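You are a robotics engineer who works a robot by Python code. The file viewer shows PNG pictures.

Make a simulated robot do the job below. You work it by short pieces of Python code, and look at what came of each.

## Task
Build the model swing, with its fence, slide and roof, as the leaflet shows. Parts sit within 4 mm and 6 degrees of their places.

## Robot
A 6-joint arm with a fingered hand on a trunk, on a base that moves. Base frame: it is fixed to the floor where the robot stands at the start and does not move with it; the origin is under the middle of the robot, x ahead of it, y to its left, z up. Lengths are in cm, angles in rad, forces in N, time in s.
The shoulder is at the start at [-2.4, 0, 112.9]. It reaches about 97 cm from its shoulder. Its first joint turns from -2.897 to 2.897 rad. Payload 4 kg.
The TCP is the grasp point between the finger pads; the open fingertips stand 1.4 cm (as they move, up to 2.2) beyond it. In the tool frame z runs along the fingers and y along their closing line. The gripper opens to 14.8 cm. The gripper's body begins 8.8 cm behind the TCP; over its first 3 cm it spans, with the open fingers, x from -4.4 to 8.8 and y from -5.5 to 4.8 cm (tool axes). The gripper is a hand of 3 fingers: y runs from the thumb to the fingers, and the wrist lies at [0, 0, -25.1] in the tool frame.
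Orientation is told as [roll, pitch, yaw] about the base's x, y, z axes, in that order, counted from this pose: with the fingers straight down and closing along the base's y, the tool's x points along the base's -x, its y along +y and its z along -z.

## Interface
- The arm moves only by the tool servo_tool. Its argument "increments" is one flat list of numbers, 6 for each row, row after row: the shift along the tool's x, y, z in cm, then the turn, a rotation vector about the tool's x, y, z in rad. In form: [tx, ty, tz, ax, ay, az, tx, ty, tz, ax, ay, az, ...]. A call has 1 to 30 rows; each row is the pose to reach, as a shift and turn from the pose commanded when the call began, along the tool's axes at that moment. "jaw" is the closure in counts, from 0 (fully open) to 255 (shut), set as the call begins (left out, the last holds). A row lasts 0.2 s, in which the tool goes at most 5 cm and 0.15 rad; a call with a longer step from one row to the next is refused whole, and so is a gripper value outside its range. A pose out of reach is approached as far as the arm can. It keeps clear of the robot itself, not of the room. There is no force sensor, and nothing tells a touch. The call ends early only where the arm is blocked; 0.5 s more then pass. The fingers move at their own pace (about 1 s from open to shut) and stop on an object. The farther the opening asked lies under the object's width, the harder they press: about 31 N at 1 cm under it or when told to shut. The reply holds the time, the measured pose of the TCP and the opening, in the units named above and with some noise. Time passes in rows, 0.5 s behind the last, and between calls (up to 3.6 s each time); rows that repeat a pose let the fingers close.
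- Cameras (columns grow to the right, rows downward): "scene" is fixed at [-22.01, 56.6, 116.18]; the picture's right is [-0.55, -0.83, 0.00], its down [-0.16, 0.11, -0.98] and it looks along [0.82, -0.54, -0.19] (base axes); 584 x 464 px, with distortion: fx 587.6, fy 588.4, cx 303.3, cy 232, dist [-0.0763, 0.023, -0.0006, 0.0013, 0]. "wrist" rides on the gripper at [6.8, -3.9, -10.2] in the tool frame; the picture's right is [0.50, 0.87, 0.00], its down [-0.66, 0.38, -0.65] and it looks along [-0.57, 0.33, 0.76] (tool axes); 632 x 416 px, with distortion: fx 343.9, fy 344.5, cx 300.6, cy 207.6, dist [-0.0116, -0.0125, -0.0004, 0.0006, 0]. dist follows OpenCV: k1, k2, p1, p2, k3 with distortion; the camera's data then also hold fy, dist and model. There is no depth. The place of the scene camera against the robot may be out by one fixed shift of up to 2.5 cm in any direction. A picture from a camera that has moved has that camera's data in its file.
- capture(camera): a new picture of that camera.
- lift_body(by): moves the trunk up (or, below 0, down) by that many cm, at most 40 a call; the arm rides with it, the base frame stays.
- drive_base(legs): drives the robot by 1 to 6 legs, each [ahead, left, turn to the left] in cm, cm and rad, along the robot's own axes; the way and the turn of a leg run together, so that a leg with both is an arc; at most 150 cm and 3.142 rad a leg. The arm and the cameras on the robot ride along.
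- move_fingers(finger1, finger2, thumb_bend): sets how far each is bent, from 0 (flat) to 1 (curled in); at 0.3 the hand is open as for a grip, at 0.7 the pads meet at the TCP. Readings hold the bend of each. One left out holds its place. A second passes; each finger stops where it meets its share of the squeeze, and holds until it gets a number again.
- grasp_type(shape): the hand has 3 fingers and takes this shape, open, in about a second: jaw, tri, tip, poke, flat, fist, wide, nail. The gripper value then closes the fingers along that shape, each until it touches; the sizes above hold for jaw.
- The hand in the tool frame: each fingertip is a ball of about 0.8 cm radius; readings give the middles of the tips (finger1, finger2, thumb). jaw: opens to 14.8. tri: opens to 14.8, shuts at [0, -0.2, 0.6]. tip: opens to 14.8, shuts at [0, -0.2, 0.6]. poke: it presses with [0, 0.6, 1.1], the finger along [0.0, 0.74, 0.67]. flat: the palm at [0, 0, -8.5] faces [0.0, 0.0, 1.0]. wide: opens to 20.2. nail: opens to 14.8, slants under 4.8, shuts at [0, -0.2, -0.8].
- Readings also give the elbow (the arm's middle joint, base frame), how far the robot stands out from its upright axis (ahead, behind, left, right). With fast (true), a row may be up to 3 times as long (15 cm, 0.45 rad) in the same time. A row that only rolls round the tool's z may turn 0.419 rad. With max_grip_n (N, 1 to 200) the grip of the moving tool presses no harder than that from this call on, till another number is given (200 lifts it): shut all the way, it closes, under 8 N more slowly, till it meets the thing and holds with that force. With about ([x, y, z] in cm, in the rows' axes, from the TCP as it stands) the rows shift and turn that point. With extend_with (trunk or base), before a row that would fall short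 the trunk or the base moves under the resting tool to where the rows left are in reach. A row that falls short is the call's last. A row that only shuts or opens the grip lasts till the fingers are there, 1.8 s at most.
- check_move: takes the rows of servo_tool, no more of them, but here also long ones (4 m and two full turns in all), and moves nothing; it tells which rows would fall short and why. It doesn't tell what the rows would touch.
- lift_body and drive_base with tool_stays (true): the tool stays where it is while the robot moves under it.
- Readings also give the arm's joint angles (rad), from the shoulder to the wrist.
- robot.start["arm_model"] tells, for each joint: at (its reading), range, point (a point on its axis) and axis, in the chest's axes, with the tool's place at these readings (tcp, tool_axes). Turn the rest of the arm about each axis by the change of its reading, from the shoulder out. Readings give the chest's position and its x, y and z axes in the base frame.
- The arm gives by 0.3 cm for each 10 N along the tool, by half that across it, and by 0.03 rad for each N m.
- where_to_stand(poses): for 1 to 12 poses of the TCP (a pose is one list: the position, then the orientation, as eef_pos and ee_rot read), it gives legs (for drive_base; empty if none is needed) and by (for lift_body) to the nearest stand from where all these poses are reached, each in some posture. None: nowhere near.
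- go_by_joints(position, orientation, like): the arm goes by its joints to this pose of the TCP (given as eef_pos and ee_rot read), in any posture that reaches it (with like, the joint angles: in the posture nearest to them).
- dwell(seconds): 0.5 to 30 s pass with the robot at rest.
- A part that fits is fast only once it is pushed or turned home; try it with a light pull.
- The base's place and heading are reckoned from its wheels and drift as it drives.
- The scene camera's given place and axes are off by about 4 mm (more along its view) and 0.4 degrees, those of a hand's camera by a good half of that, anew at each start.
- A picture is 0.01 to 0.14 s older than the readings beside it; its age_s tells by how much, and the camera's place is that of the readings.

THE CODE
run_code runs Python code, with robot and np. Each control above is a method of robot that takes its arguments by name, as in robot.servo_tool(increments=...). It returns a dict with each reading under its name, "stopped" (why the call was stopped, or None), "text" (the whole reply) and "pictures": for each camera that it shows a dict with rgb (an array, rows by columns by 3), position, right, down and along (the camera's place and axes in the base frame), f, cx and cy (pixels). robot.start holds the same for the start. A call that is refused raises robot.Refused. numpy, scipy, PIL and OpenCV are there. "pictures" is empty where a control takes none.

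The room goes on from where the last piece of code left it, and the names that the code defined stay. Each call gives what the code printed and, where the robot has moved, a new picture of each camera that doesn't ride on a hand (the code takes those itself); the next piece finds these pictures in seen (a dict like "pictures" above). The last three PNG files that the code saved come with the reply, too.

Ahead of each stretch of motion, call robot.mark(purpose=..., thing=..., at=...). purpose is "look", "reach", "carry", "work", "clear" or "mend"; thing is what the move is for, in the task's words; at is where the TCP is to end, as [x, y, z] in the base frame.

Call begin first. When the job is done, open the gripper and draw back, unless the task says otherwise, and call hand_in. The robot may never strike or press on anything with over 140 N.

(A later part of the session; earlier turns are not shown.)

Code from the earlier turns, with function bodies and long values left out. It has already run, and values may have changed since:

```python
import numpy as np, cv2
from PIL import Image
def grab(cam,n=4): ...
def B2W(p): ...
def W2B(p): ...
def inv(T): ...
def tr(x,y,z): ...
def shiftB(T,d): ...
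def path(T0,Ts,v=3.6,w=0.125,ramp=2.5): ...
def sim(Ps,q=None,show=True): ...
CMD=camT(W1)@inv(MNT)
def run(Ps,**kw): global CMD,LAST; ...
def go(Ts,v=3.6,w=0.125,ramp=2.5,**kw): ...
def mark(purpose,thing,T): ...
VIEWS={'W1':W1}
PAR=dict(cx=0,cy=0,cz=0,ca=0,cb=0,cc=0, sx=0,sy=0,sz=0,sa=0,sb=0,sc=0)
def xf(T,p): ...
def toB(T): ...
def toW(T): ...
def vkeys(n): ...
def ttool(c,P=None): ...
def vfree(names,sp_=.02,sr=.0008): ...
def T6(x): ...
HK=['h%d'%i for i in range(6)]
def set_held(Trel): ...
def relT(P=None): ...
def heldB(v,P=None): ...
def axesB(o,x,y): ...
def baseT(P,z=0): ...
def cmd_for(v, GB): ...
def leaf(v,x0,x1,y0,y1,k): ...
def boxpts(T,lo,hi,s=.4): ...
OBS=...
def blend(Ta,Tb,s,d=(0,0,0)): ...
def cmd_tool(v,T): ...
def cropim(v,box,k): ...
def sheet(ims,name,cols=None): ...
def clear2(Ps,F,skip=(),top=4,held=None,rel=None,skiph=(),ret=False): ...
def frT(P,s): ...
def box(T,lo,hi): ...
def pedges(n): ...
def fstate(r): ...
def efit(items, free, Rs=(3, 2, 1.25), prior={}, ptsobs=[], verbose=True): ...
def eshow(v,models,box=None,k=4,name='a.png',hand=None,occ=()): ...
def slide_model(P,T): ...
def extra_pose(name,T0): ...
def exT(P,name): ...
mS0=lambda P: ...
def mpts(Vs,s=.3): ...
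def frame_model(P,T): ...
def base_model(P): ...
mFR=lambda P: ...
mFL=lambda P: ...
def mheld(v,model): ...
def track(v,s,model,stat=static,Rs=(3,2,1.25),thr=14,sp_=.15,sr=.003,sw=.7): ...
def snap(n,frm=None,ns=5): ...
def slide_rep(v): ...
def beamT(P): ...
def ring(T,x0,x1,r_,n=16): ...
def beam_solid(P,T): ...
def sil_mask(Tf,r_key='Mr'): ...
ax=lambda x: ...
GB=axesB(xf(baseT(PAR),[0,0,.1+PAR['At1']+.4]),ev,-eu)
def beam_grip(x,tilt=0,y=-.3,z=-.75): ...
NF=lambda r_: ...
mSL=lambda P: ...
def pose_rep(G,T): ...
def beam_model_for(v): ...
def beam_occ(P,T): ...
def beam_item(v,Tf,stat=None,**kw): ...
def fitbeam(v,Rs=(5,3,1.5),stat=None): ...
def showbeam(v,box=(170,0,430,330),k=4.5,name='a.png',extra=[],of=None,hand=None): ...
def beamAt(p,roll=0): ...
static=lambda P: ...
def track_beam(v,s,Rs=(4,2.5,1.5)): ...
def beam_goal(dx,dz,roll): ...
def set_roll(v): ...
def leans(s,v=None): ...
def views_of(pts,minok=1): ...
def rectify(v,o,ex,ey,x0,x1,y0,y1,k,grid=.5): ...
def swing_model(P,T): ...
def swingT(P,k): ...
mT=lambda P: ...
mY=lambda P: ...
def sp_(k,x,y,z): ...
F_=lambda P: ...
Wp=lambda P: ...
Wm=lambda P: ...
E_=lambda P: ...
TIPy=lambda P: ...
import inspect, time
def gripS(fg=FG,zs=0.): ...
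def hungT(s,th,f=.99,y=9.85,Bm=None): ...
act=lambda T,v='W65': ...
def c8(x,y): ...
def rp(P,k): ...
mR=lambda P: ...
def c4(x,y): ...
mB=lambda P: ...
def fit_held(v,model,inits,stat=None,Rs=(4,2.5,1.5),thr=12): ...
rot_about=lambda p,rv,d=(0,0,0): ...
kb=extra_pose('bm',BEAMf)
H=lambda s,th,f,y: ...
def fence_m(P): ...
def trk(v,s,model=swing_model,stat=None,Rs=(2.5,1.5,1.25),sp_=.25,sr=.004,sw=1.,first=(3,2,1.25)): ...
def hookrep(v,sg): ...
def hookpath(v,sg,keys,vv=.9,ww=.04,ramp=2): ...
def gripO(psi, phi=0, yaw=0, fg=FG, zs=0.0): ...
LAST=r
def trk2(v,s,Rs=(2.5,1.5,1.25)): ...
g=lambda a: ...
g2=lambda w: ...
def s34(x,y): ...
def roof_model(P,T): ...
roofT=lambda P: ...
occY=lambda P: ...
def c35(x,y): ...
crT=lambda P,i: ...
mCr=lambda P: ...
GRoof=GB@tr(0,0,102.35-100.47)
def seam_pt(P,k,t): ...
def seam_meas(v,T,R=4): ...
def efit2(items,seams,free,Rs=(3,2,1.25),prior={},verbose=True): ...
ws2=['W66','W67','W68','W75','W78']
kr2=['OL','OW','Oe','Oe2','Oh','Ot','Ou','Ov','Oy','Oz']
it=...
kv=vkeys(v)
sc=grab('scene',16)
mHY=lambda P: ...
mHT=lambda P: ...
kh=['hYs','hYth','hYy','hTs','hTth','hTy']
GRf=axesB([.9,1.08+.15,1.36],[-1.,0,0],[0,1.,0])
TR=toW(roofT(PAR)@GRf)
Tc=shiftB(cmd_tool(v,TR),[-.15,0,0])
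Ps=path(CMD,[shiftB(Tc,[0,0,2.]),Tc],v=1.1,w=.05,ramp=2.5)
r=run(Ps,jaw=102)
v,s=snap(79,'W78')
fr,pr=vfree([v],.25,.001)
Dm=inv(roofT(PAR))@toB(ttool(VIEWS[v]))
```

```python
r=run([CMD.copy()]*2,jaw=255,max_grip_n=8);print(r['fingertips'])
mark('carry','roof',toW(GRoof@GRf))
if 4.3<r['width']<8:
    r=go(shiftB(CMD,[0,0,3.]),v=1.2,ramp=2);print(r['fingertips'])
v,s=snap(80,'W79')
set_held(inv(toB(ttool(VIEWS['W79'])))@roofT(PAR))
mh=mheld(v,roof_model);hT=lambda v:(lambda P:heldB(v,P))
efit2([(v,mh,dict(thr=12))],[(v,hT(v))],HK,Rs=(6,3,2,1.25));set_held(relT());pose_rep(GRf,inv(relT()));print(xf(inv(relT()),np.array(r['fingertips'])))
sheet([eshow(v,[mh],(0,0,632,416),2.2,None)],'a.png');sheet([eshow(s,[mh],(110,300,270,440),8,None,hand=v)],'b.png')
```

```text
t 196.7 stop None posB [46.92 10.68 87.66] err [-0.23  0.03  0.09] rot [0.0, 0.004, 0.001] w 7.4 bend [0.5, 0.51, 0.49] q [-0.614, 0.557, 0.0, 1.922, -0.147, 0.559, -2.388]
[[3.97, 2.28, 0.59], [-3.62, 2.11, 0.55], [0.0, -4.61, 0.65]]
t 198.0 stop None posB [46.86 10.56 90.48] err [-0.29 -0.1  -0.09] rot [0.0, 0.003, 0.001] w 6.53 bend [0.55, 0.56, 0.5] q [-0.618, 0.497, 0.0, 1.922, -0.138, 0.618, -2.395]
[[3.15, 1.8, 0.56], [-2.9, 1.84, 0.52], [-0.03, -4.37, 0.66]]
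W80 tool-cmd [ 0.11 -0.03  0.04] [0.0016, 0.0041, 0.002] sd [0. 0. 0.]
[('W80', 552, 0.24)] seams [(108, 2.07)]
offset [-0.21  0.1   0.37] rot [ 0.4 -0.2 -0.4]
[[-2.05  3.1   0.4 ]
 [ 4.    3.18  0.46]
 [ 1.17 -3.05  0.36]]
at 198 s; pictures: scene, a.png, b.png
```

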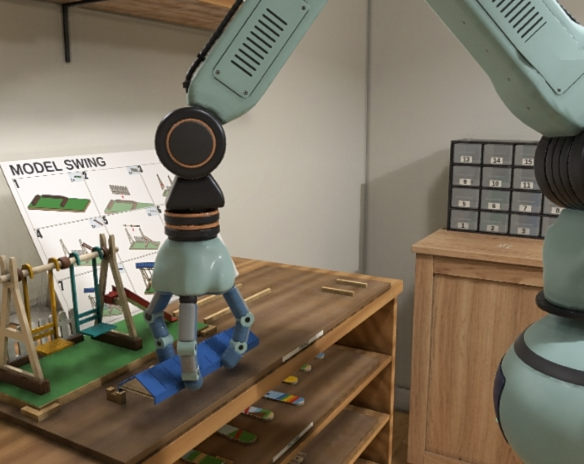

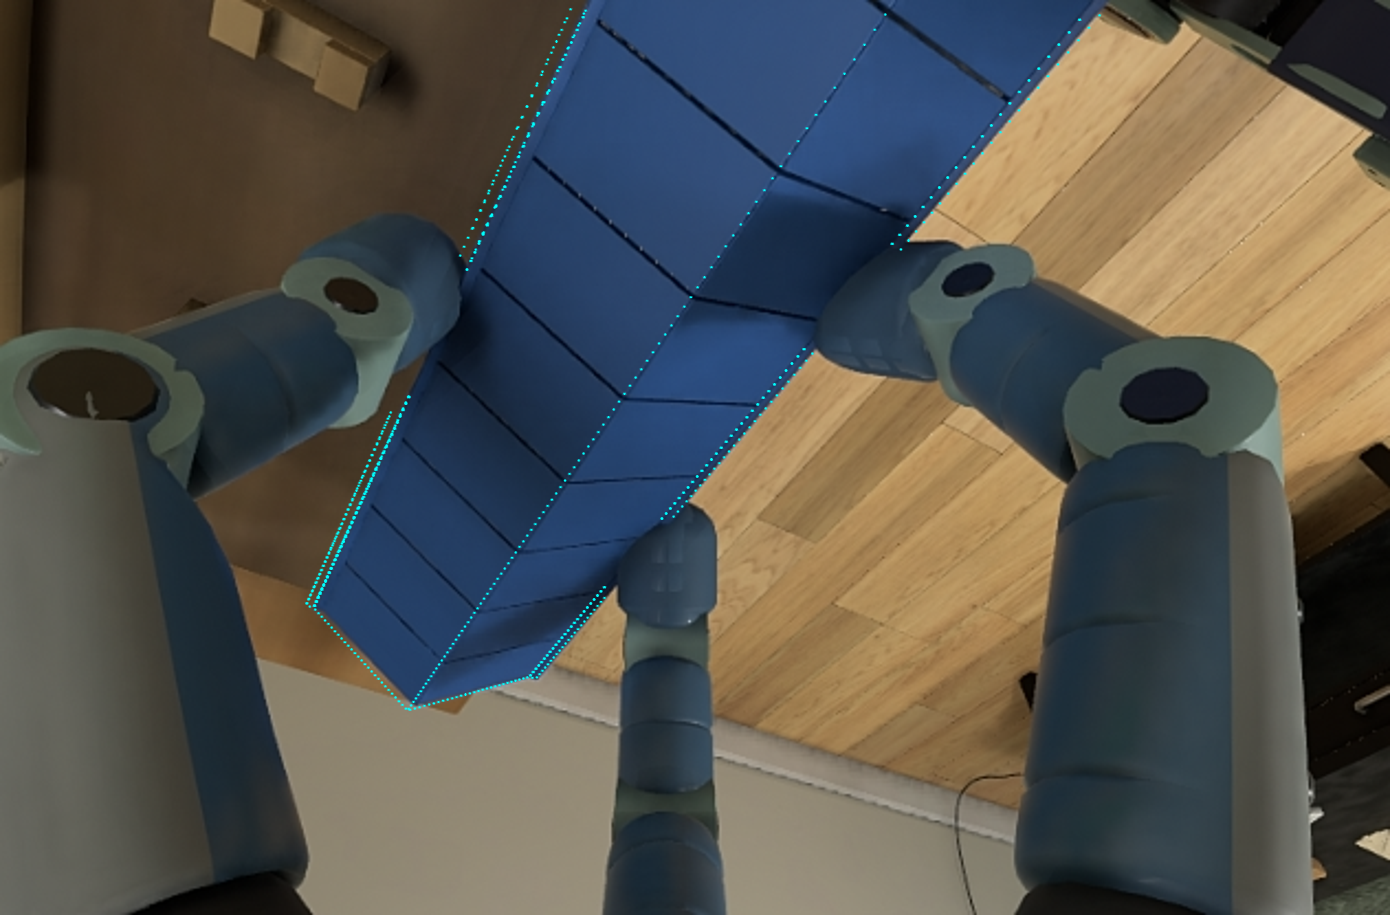

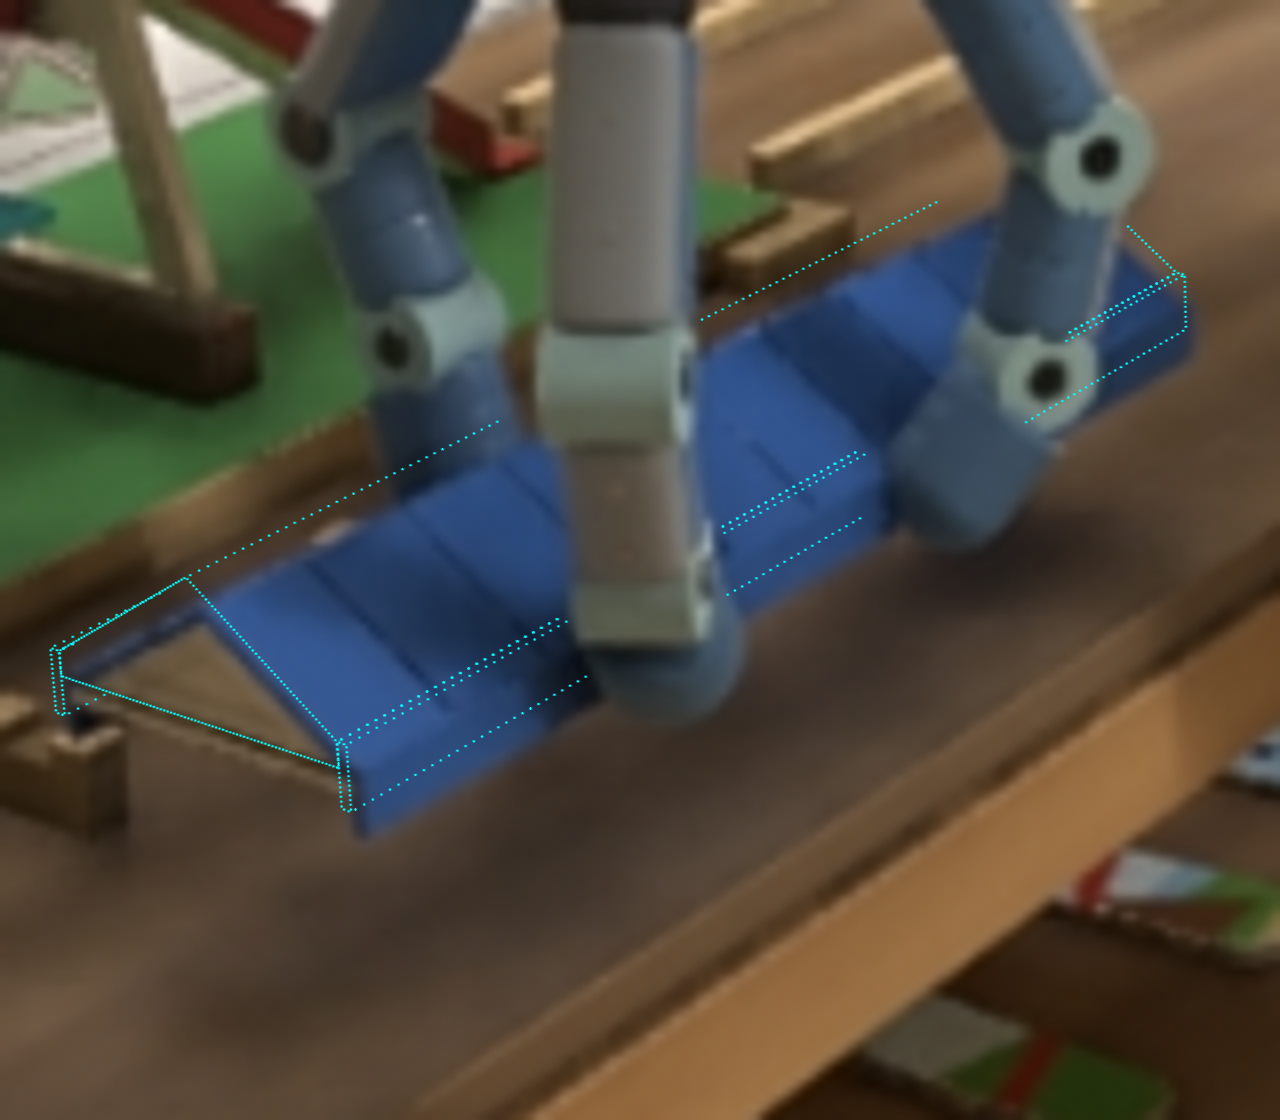

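```python
rel0=inv(toB(ttool(VIEWS['W79'])))@roofT(PAR);res=[]
for dy in(.1,.2,.3):
  for dz in(0,.15):
    set_held(tr(0,dy,dz)@rel0)
    efit2([],[(v,hT(v))],HK,Rs=(4,2),prior={k:(0,.1 if i<3 else .004) for i,k in enumerate(HK)},verbose=False);set_held(relT())
    efit2([(v,mh,dict(thr=12))],[(v,hT(v))],HK,Rs=(2,1.25));set_held(relT());pose_rep(GRf,inv(relT()));res.append(relT())
```

```text
[('W80', 552, 0.27)] seams [(146, 0.14)]
offset [ 0.01 -0.07  0.09] rot [ 0.4  0.2 -0.4]
[('W80', 552, 0.27)] seams [(146, 0.14)]
offset [ 0.01 -0.07  0.09] rot [ 0.4  0.2 -0.4]
[('W80', 552, 0.27)] seams [(146, 0.14)]
offset [ 0.01 -0.07  0.09] rot [ 0.4  0.2 -0.4]
[('W80', 552, 0.27)] seams [(146, 0.14)]
offset [ 0.01 -0.07  0.09] rot [ 0.4  0.2 -0.4]
[('W80', 552, 0.27)] seams [(146, 0.14)]
offset [ 0.01 -0.07  0.09] rot [ 0.4  0.2 -0.4]
[('W80', 552, 0.27)] seams [(146, 0.14)]
offset [ 0.01 -0.07  0.09] rot [ 0.4  0.2 -0.4]
at 198 s; pictures: none, as the robot has not moved
```

```python
K_=110
ims=[]
for w in('W22','W30','W65'):
    im=Image.fromarray(np.clip(leaf(w,16,27,0.3,8,K_)*1.3,0,255).astype(np.uint8));im.save('L_%s.png'%w)
print({k:round(x,2) for k,x in PAR.items() if k[0] in 'AFb' and len(k)<6 and not k[1:2].isdigit()})
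```

```text
{'AW': 8.0, 'Ab': 1.72, 'Ar0': 5.75, 'Ar1': 6.76, 'At0': 12.0, 'At1': 12.78, 'AH': 15.59, 'Afo': 2.38, 'Afi': 0.88, 'Alw': 1.0, 'At': 0.5, 'Az': 87.33, 'bu': 65.76, 'bv': 12.66, 'by': -0.02, 'bz': 87.19, 'bw': 6.43, 'bvl': 9.93, 'bvr': 19.92, 'bo': -0.02, 'FRa': -0.02, 'FRz': 0.1, 'FRu': -0.04, 'FLa': 0.01, 'FLz': 0.16, 'FLu': -0.01, 'bm_0': -0.0, 'bm_1': 0.09, 'bm_2': 0.03, 'bm_3': -0.0, 'bm_4': 0.0, 'bm_5': -0.0}
at 198 s; pictures: L_W22.png, L_W30.png, L_W65.png
```

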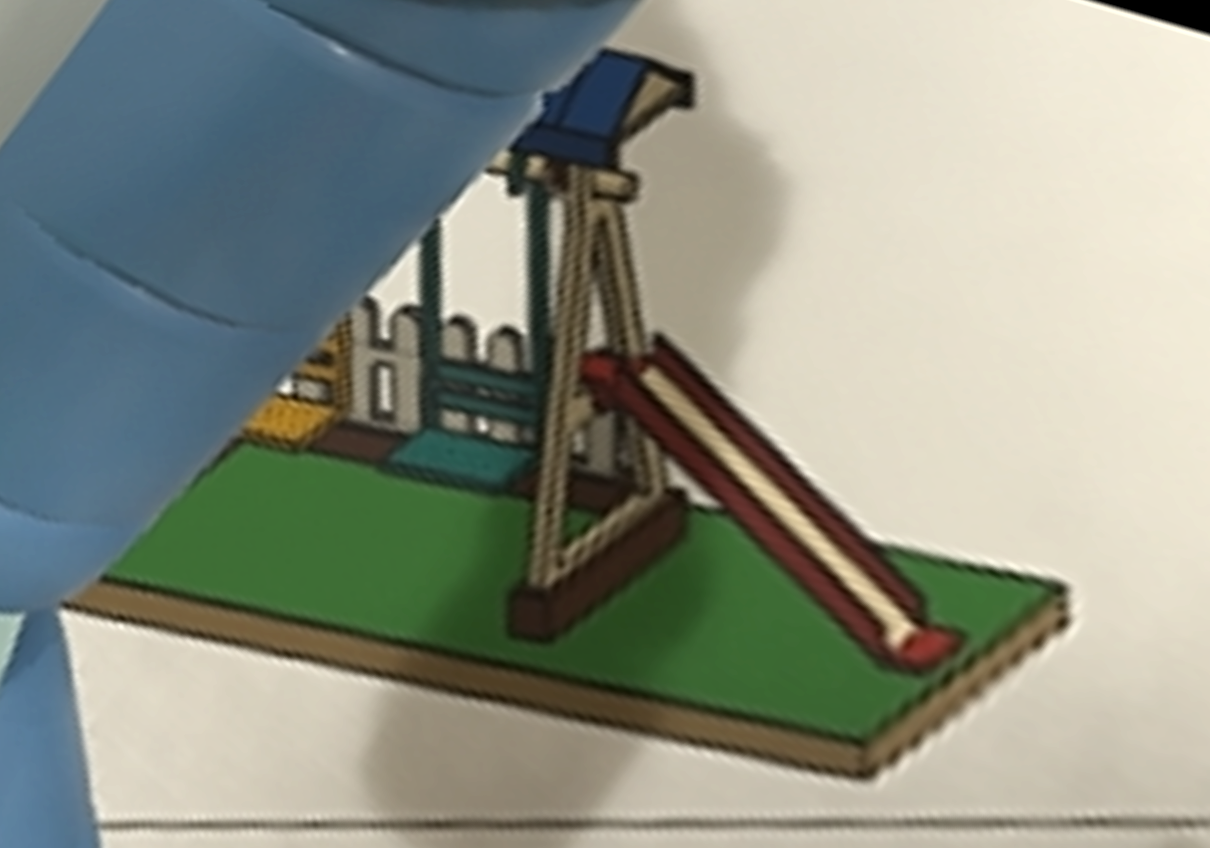

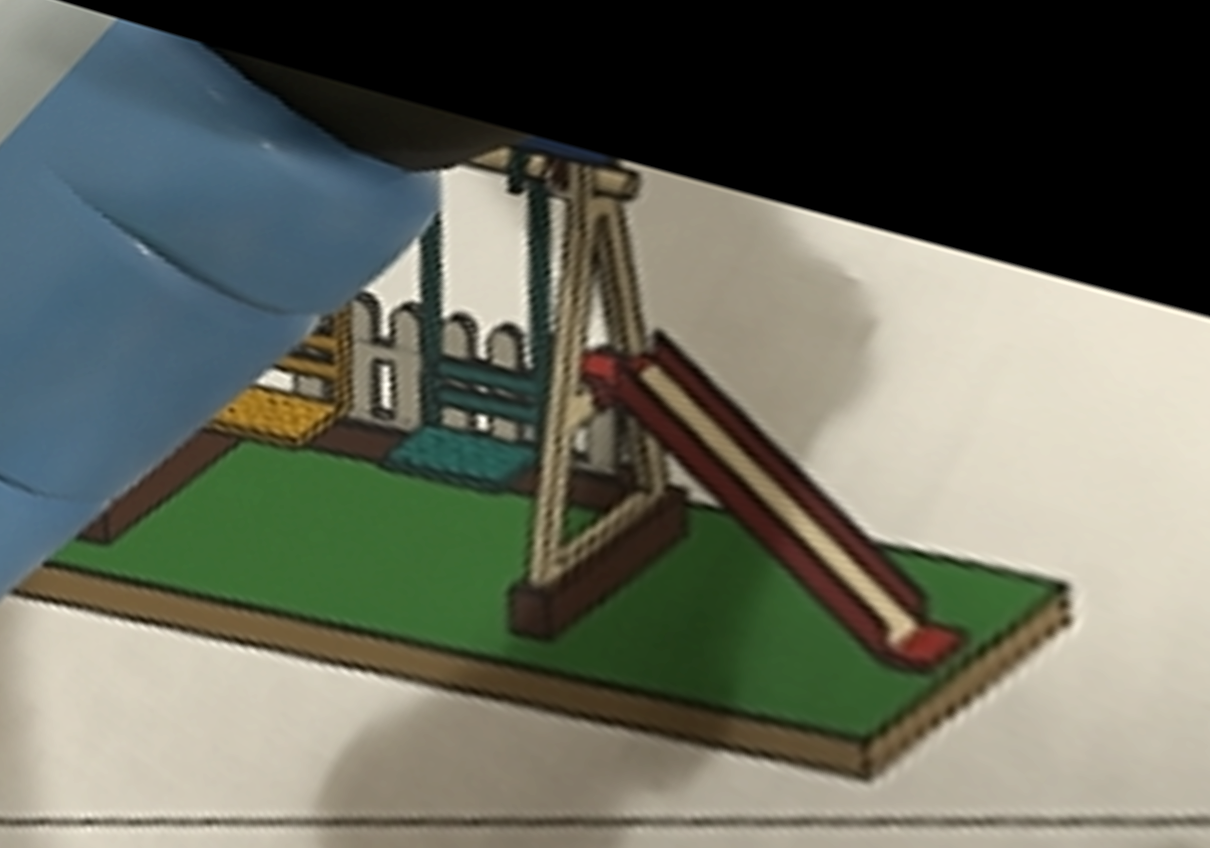

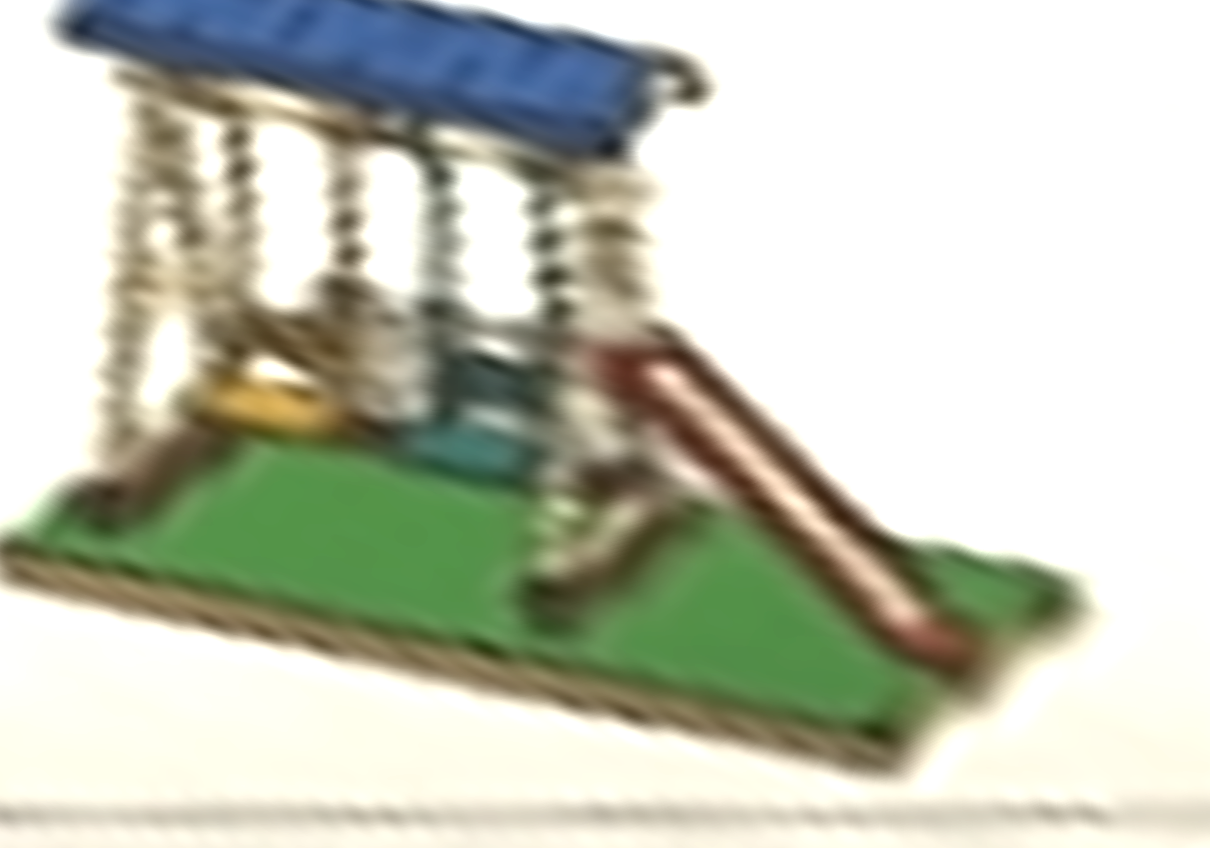

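```python
sl=PAR['sl']+PAR['send'];so=PAR['sd']+PAR['sw']+PAR['swall'];si=PAR['sd']-PAR['sw']-PAR['swall'];print(sl,so,si,PAR['sh'])
X=np.array([(-6.45,-19.92,0),(6.41,-19.92,0),(-sl,-so,0),(-sl,-si,0),(sl,-so,0),(-sl,-so,PAR['sh']),(-sl,si,0),(0,-8.75,13.28)])
Y=np.array([(867,742),(1066,586),(547,637),(511,630),(687,531),(547,597),(106,543),(631,185.)])
A=np.c_[X,np.ones(len(X))];cx_=np.linalg.lstsq(A[:,[0,1,3]],Y[:,0],rcond=None)[0];cy_=np.linalg.lstsq(A,Y[:,1],rcond=None)[0]
print(cx_,cy_,(A[:,[0,1,3]]@cx_-Y[:,0]).round(1),(A@cy_-Y[:,1]).round(1))
def vz(u,p):
    v_=(p[0]-cx_[0]*u-cx_[2])/cx_[1];return round(v_,2),round((p[1]-cy_[0]*u-cy_[1]*v_-cy_[3])/cy_[2]+87.19,2)
print('roof',vz(-2.71,(611,165)),vz(2.71,(692,104)),vz(0,(649,60)),'teal',vz(-2.4,(387,460)),vz(-2.4,(498,483)),'yellow',vz(-2.4,(299,437)))
for s_ in('S72','S78','S80'):leans(s_)
keep=dict(PAR)
for s_ in('S72','S78'):
    efit([(s_,lambda P:mFR(P)+mFL(P),dict(thr=14,occ=lambda P:base_model(P)+mSL(P)+mB(P)+mHY(P)+(mHT(P) if s_!='S72' else [])))],['FRa','FLa','FRu','FLu'],Rs=(2,1.25),prior=dict(FRu=(0,.05),FLu=(0,.05)));print(s_,np.degrees([PAR['FLa'],PAR['FRa']]).round(2),PAR['FLu'],PAR['FRu'])
    PAR.update(keep)
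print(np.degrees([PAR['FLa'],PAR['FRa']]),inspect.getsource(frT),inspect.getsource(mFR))
```

```text
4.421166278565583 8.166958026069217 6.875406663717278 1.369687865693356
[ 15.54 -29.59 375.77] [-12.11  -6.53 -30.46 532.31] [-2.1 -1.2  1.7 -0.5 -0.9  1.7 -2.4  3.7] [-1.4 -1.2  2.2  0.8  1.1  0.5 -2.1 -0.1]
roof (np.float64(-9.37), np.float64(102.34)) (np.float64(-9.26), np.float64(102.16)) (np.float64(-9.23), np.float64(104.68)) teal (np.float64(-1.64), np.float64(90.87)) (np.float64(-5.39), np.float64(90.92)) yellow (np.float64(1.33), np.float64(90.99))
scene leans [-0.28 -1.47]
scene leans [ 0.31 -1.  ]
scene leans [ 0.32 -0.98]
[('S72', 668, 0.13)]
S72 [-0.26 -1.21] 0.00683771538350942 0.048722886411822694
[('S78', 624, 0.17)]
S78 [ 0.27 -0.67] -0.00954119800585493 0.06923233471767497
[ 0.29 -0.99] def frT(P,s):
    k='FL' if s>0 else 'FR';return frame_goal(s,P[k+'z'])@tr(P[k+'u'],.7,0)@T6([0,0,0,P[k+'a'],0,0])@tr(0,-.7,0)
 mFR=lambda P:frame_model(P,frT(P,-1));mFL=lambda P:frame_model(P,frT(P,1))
at 198 s; pictures: none, as the robot has not moved
```

```python
BEAMf=exT(PAR,'bm');kb=extra_pose('bm',BEAMf)
OBS['beam']=mpts(mB(PAR),.2);OBS['teal']=mpts(mHT(PAR),.2);OBS['yellow']=mpts(mHY(PAR),.2);OBS.pop('roof',None)
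def tops(P):
    o=[]
    for m in(mFL,mFR):
        V=np.vstack(m(P));t=V[V[:,2]>V[:,2].max()-.05];o.append(xf(inv(GB),t.mean(0)[None])[0])
    return np.array(o)
print(tops(PAR),tops(PAR)[:,2]+100.47)
RF=np.vstack([mpts(roof_model(PAR,np.eye(4)),.25)]+[boxpts(np.eye(4),(x-1,-1.8,-.33),(x+1,1.8,.55),.25) for x in(-7.52,7.52)])
GR=lambda z0,dv=.07:GB@tr(dv,0,z0-100.47)
Tp=cmd_for('W79',GR(103.75));Tp=cmd_for('W65',GR(103.75)) if False else Tp;print(W2B(Tp[:3,3]))
K=[]
for t,p in[(.25,(48.6,11.,98.5)),(.6,(54.5,12.2,105.)),(.85,(61.,13.3,106.))]:
    T=blend(CMD,Tp,t);T[:3,3]=B2W(np.array(p,float));K.append(T)
Ps=path(CMD,K+[Tp],v=2.2,w=.05,ramp=4);sim(Ps);Pd=path(CMD,K+[Tp],v=.4,w=.05,ramp=1)
L=clear2([act(T,'W79') for T in Pd],fstate(LAST),held=RF,top=6,ret=True);print(L)
if L[0][1][0]>.35:
    r=run(Ps);print(r['fingertips']);v,s=snap(81,'W79');mh=mheld(v,roof_model)
    statC=lambda P:static(P)+mHY(P)+mHT(P)
    sheet([eshow(v,[mh,statC],(0,0,632,416),2.2,None)],'a.png');sheet([eshow(s,[mh,static],(0,190,150,300),9,None,hand=v)],'b.png')
```

```text
[[ 7.45  0.01  2.48]
 [-7.26  0.04  2.41]] [102.95 102.88]
[ 64.67  13.86 104.96]
n 17 maxerr 0.00 maxstep [0.01 0.06 0.11 0.01 0.06 0.02] end [-0.52  0.71  1.01 -0.07  1.3  -2.6 ] min|q6| 0.63 margin 0.40
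[('part-frameL', (0.49, 70)), ('part-frameR', (0.54, 70)), ('part-beam', (2.08, 70)), ('part-teal', (2.17, 70)), ('part-yellow', (2.33, 70)), ('hand-cradles', (2.8, 0, [-0.0, -4.4, 0.7]))]
t 201.9 stop None posB [ 64.5   13.85 104.83] err [-0.17 -0.01 -0.13] rot [-0.003, -0.001, 0.003] w 6.53 bend [0.55, 0.56, 0.5] q [-0.517, 0.705, 0.0, 1.026, -0.07, 1.293, -2.597]
[[3.15, 1.8, 0.56], [-2.9, 1.84, 0.52], [-0.03, -4.37, 0.66]]
W81 tool-cmd [-0.03  0.15  0.1 ] [-0.0011, -0.0029, 0.003] sd [0. 0. 0.]
at 202 s; pictures: scene, a.png, b.png
```

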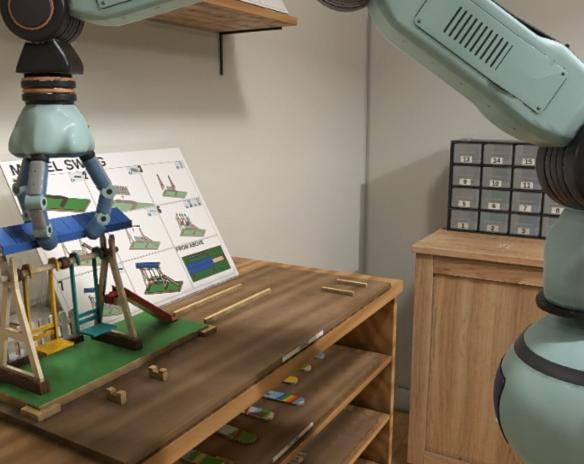

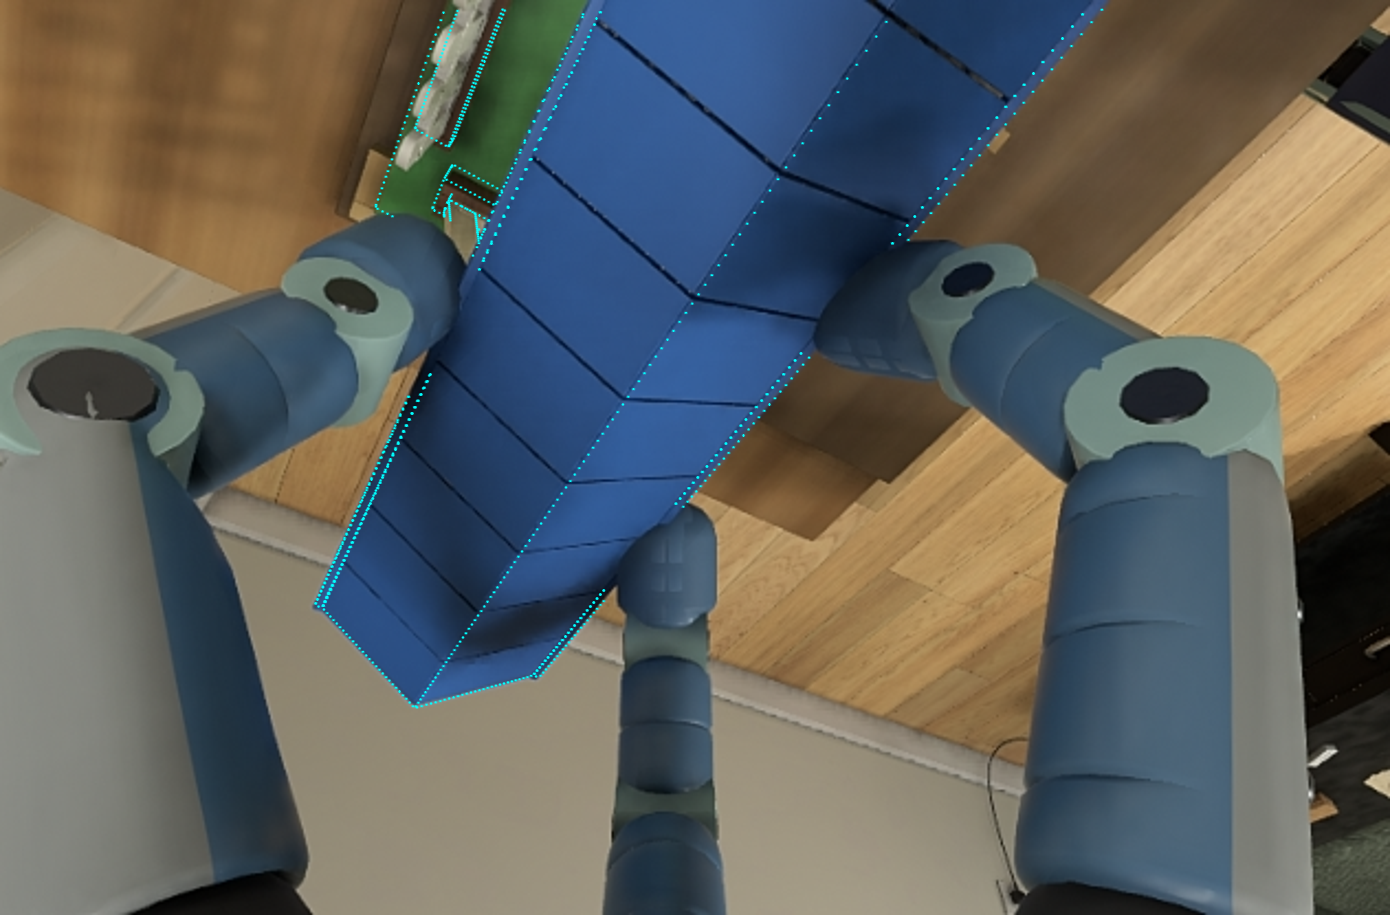

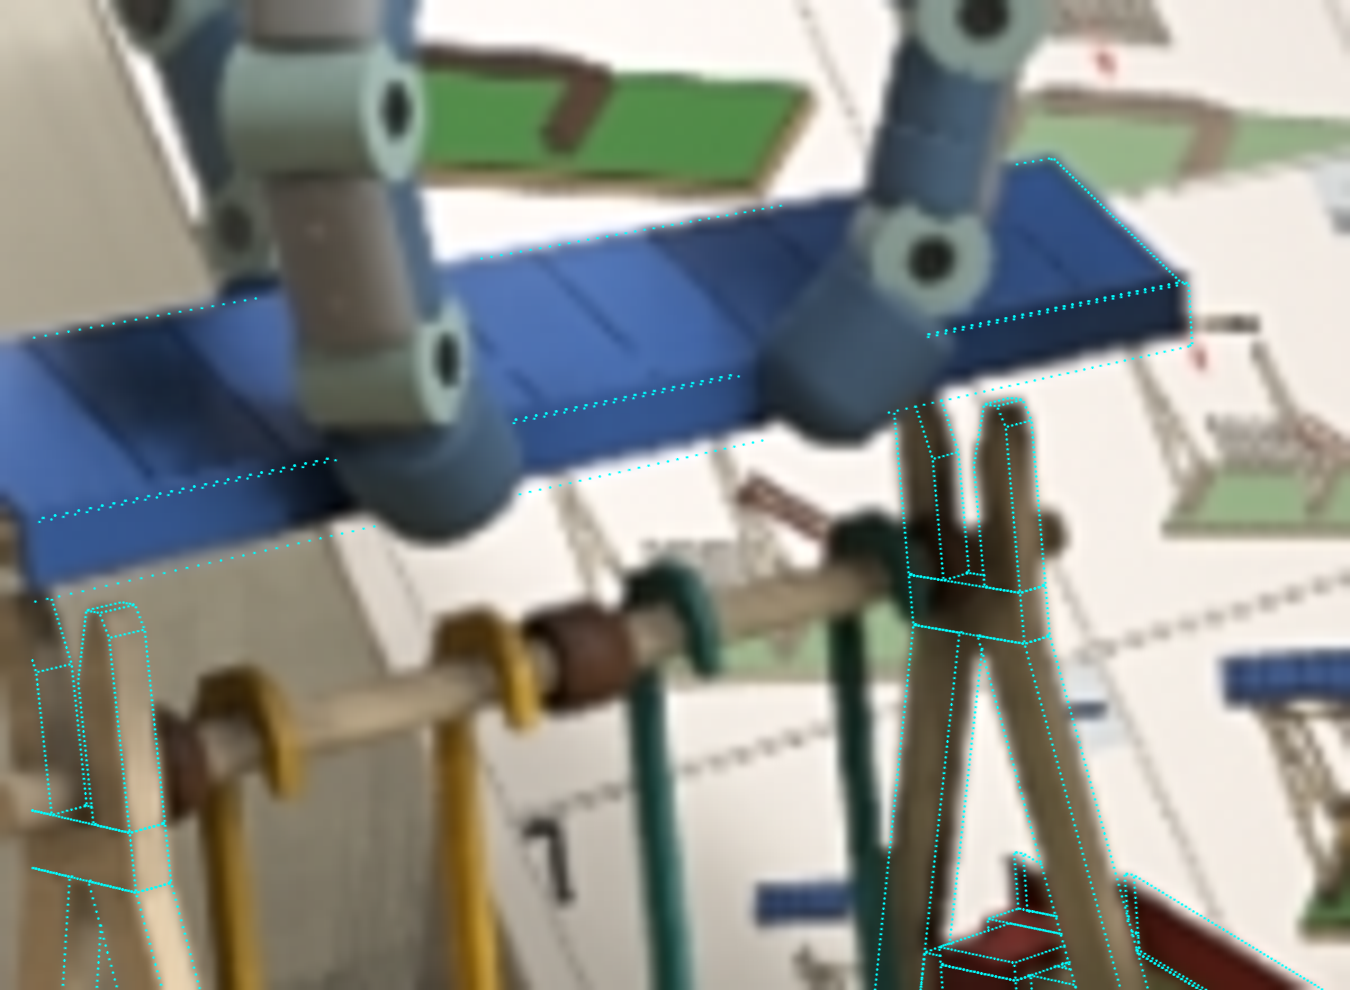

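```python
sc=grab('scene',16);sc['name']=s;VIEWS[s]=sc
def roof_low(P,T): return roof_model(P,T)
def trkR(v,s,Rs=(2.5,1.5,1.25),sr=.002):
    mh=mheld(v,roof_model);efit2([(v,mh,dict(thr=12))],[(v,hT(v))],HK,Rs=(2,1.25),verbose=False);set_held(relT())
    fr,pr=vfree([v],.25,sr)
    efit2([(v,mh,dict(thr=12)),(v,static,dict(thr=14,occ=lambda P:mh(P)+[box(baseT(P),(P['qu']-.3,P['qv']-P['ql'],0),(P['qu']+.3,P['qv']+P['ql'],5.1))],w=1.5)),(s,mh,dict(thr=12,occ=static,hand=v,w=1.5))],[(v,hT(v))],fr+HK,Rs=Rs,prior=pr);set_held(relT())
    print(v,'delta',np.round([PAR[k] for k in fr],3).tolist());pose_rep(GRf,inv(relT()));print('roof vs goal (v,-u,z):');pose_rep(GR(102.33,0),heldB(v));return mh
mh=trkR(v,s)
sheet([eshow(v,[static],(140,0,260,130),6,None,occ=mh(PAR)),cropim(v,(140,0,260,130),6)],'a.png');sheet([eshow(s,[mh,static],(0,190,150,300),9,None,hand=v)],'b.png')
im=VIEWS[s]['rgb'].astype(float)
sheet([Image.fromarray(g(im[235:285,0:40])).resize((720,900),Image.BICUBIC),Image.fromarray(g(im[210:260,95:140])).resize((810,900),Image.BICUBIC)],'c.png')
```

```text
[('W81', 605, 0.27), ('W81', 203, 0.28), ('S81', 300, 0.21)] seams [(141, 0.17)]
W81 delta [0.462, -0.403, -0.114, -0.011, -0.007, -0.011]
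offset [ 0.02 -0.06  0.09] rot [ 0.4  0.2 -0.4]
roof vs goal (v,-u,z):
offset [-0.04 -0.2   1.35] rot [ 0.6 -0.6  0.4]
at 202 s; pictures: a.png, b.png, c.png
```

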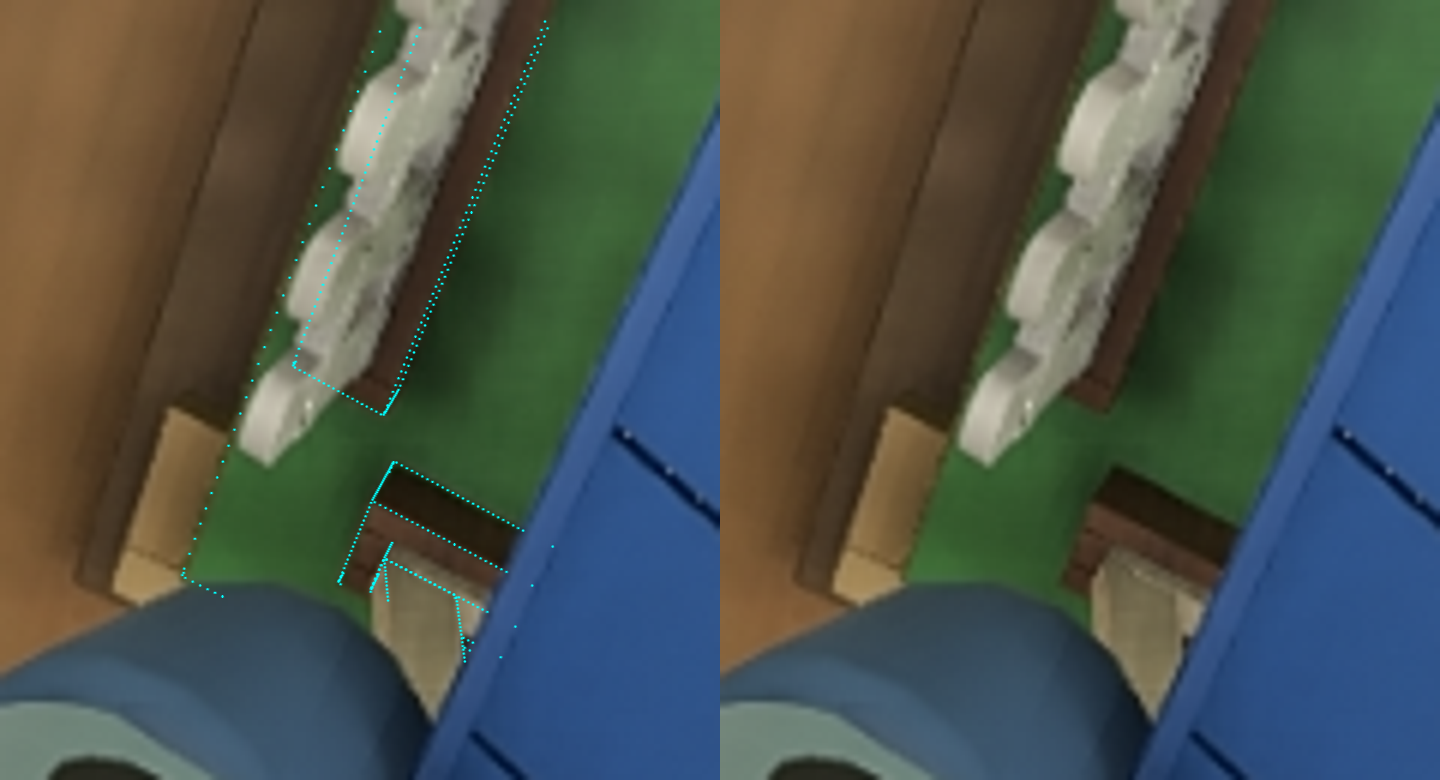

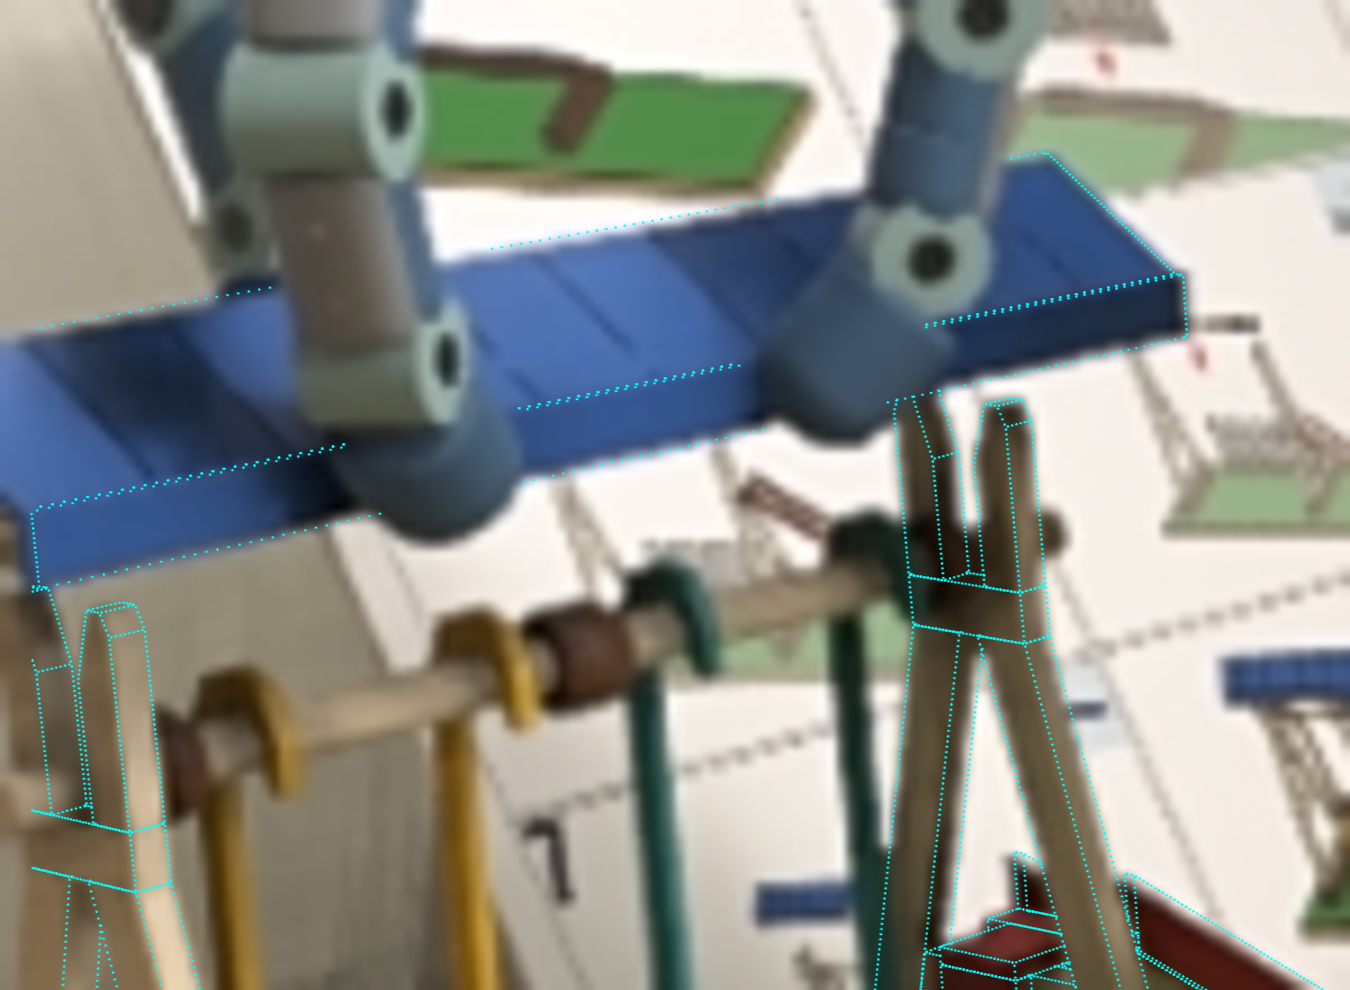

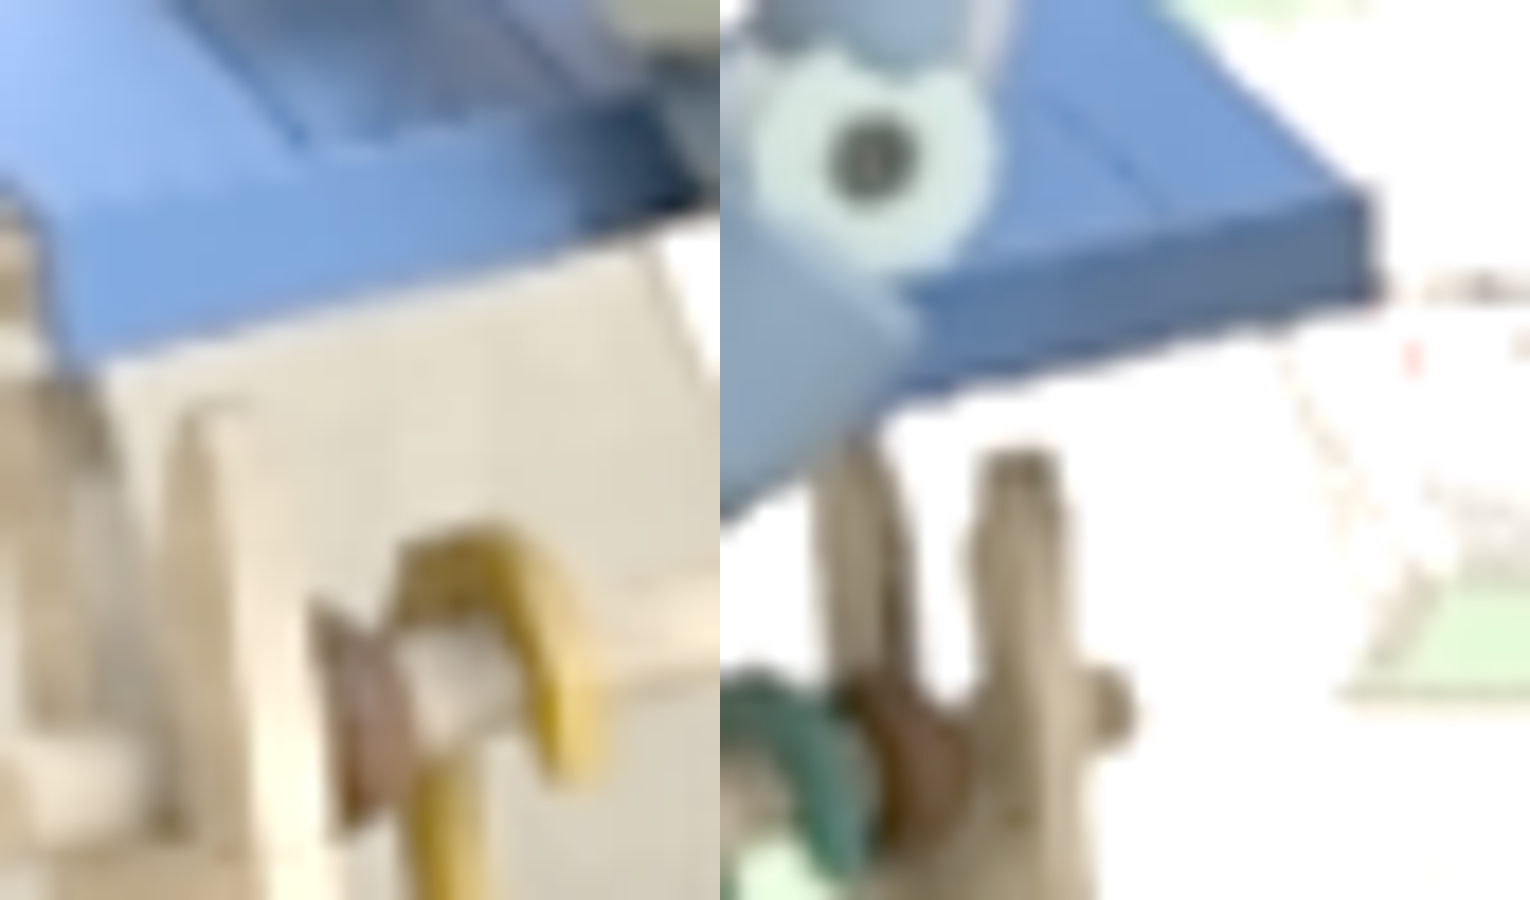

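```python
for w in('W62','W64','W65','W66','W67','W68','W78','W79'):print(w,np.round([PAR[k] for k in vkeys(w)],3).tolist())
kv=vkeys(v);fenceO=lambda P:[box(baseT(P),(P['qu']-.35,P['qv']-P['ql'],0),(P['qu']+.35,P['qv']+P['ql'],5.1))]
iW=(v,static,dict(thr=12,occ=lambda P:mh(P)+fenceO(P),w=1.5));iS=(s,mh,dict(thr=12,occ=static,hand=v,w=1.5))
keepv=[PAR[k] for k in kv]
for rot in([0,0,0],[-.004,0,0],[-.004,-.003,-.004]):
    for nm,its,fr in(('both',[iW,iS],kv[:3]),('wrist',[iW],kv[:2]),('scene',[iS],kv[:3])):
        PAR.update(zip(kv,[.25,-.15,-.1]+rot));efit(its,fr,Rs=(2.5,1.5,1.25),verbose=False);Ms=efit(its,fr,Rs=(1.25,));print(rot,nm,np.round([PAR[k] for k in kv[:3]],2),end=' ');pose_rep(GR(102.33,0),heldB(v))
```

```text
W62 [-0.104, 0.069, -0.157, -0.002, 0.002, 0.002]
W64 [-0.102, 0.102, -0.02, -0.0, 0.002, 0.004]
W65 [-0.084, -0.013, -0.075, -0.005, -0.0, 0.003]
W66 [0.081, -0.249, -0.063, -0.007, 0.002, -0.001]
W67 [0.04, -0.103, 0.009, -0.002, 0.003, -0.002]
W68 [0.005, -0.228, 0.005, -0.005, 0.001, -0.0]
W78 [0.163, -0.006, -0.078, -0.004, 0.001, -0.001]
W79 [0.144, 0.011, -0.064, 0.0, -0.004, -0.0]
[('W81', 199, 0.36), ('S81', 296, 0.33)]
[0, 0, 0] both [ 0.26 -0.07 -0.18] offset [0.07 0.02 1.43] rot [-0.  -0.2 -0.2]
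[('W81', 197, 0.38)]
[0, 0, 0] wrist [ 0.22 -0.07 -0.1 ] offset [0.1  0.02 1.35] rot [-0.  -0.2 -0.2]
[('S81', 284, 0.22)]
[0, 0, 0] scene [ 2.44 -2.51  0.44] offset [-2.1  -2.44  0.83] rot [-0.  -0.2 -0.2]
[('W81', 201, 0.38), ('S81', 292, 0.32)]
[-0.004, 0, 0] both [ 0.24 -0.18 -0.16] offset [ 0.09 -0.05  1.4 ] rot [ 0.2 -0.2 -0.2]
[('W81', 198, 0.4)]
[-0.004, 0, 0] wrist [ 0.21 -0.17 -0.1 ] offset [ 0.11 -0.04  1.34] rot [ 0.2 -0.2 -0.2]
[('S81', 284, 0.23)]
[-0.004, 0, 0] scene [ 2.31 -2.42  0.41] offset [-1.98 -2.3   0.85] rot [ 0.2 -0.2 -0.2]
[('W81', 204, 0.33), ('S81', 299, 0.29)]
[-0.004, -0.003, -0.004] both [ 0.34 -0.19 -0.15] offset [ 0.02 -0.07  1.4 ] rot [ 0.2 -0.4  0. ]
[('W81', 202, 0.33)]
[-0.004, -0.003, -0.004] wrist [ 0.32 -0.19 -0.1 ] offset [ 0.04 -0.07  1.34] rot [ 0.2 -0.4  0. ]
[('S81', 285, 0.17)]
[-0.004, -0.003, -0.004] scene [ 2.24 -2.26  0.37] offset [-1.87 -2.14  0.89] rot [ 0.2 -0.4  0. ]
at 202 s; pictures: none, as the robot has not moved
```

```python
ROT=[-.003,-.002,-.002]
def trkR2(v,s,init=None):
    mh=mheld(v,roof_model);efit2([(v,mh,dict(thr=12))],[(v,hT(v))],HK,Rs=(3,2,1.25),verbose=False);set_held(relT());kv=vkeys(v)
    PAR.update(zip(kv,(init or [.27,-.15,-.15])+ROT))
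    its=[(v,static,dict(thr=12,occ=lambda P:mh(P)+fenceO(P),w=1.5)),(s,mh,dict(thr=12,occ=static,hand=v,w=1.5))]
    efit(its,kv[:3],Rs=(2.5,1.5,1.25));print(v,np.round([PAR[k] for k in kv[:3]],2),'grip',end=' ');pose_rep(GRf,inv(relT()));print('roof vs goal (v,-u,z):',end=' ');pose_rep(GR(102.33,0),heldB(v));return mh
mh=trkR2(v,s)
G1=GR(102.98,.08)@T6([0,0,0,0,-.004,0]);Tc=cmd_for(v,G1);print(W2B(Tc[:3,3]-CMD[:3,3]))
r=go(Tc,v=.25,w=.01,ramp=1.5);print(r['fingertips'])
v,s=snap(82,'W81',ns=12);mh=trkR2(v,s);leans(s,v)
sheet([eshow(s,[mh,static],(0,190,150,300),9,None,hand=v)],'b.png');sheet([cropim('S81',(0,215,140,290),9),cropim(s,(0,215,140,290),9)],'a.png',1)
```

```text
[('W81', 204, 0.36), ('S81', 296, 0.29)]
W81 [ 0.31 -0.16 -0.16] grip offset [ 0.02 -0.06  0.08] rot [ 0.3  0.2 -0.4]
roof vs goal (v,-u,z): offset [ 0.04 -0.04  1.41] rot [ 0.1 -0.4 -0.1]
[-0.04  0.04 -0.76]
t 203.2 stop None posB [ 64.34  13.84 104.19] err [-0.3  -0.06 -0.01] rot [-0.001, 0.002, -0.002] w 6.53 bend [0.55, 0.56, 0.5] q [-0.52, 0.71, 0.0, 1.04, -0.077, 1.276, -2.597]
[[3.15, 1.8, 0.56], [-2.9, 1.84, 0.52], [-0.03, -4.37, 0.66]]
W82 tool-cmd [0.02 0.03 0.16] [-0.001, 0.0002, -0.0029] sd [0. 0. 0.]
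[('W82', 188, 0.35), ('S82', 293, 0.37)]
W82 [ 0.19 -0.06 -0.26] grip offset [ 0.02 -0.05  0.06] rot [ 0.1  0.7 -0.5]
roof vs goal (v,-u,z): offset [ 0.17 -0.04  0.66] rot [-0.2 -0.5  0.2]
scene leans [ 0.05 -1.2 ]
at 203 s; pictures: scene, b.png, a.png
```

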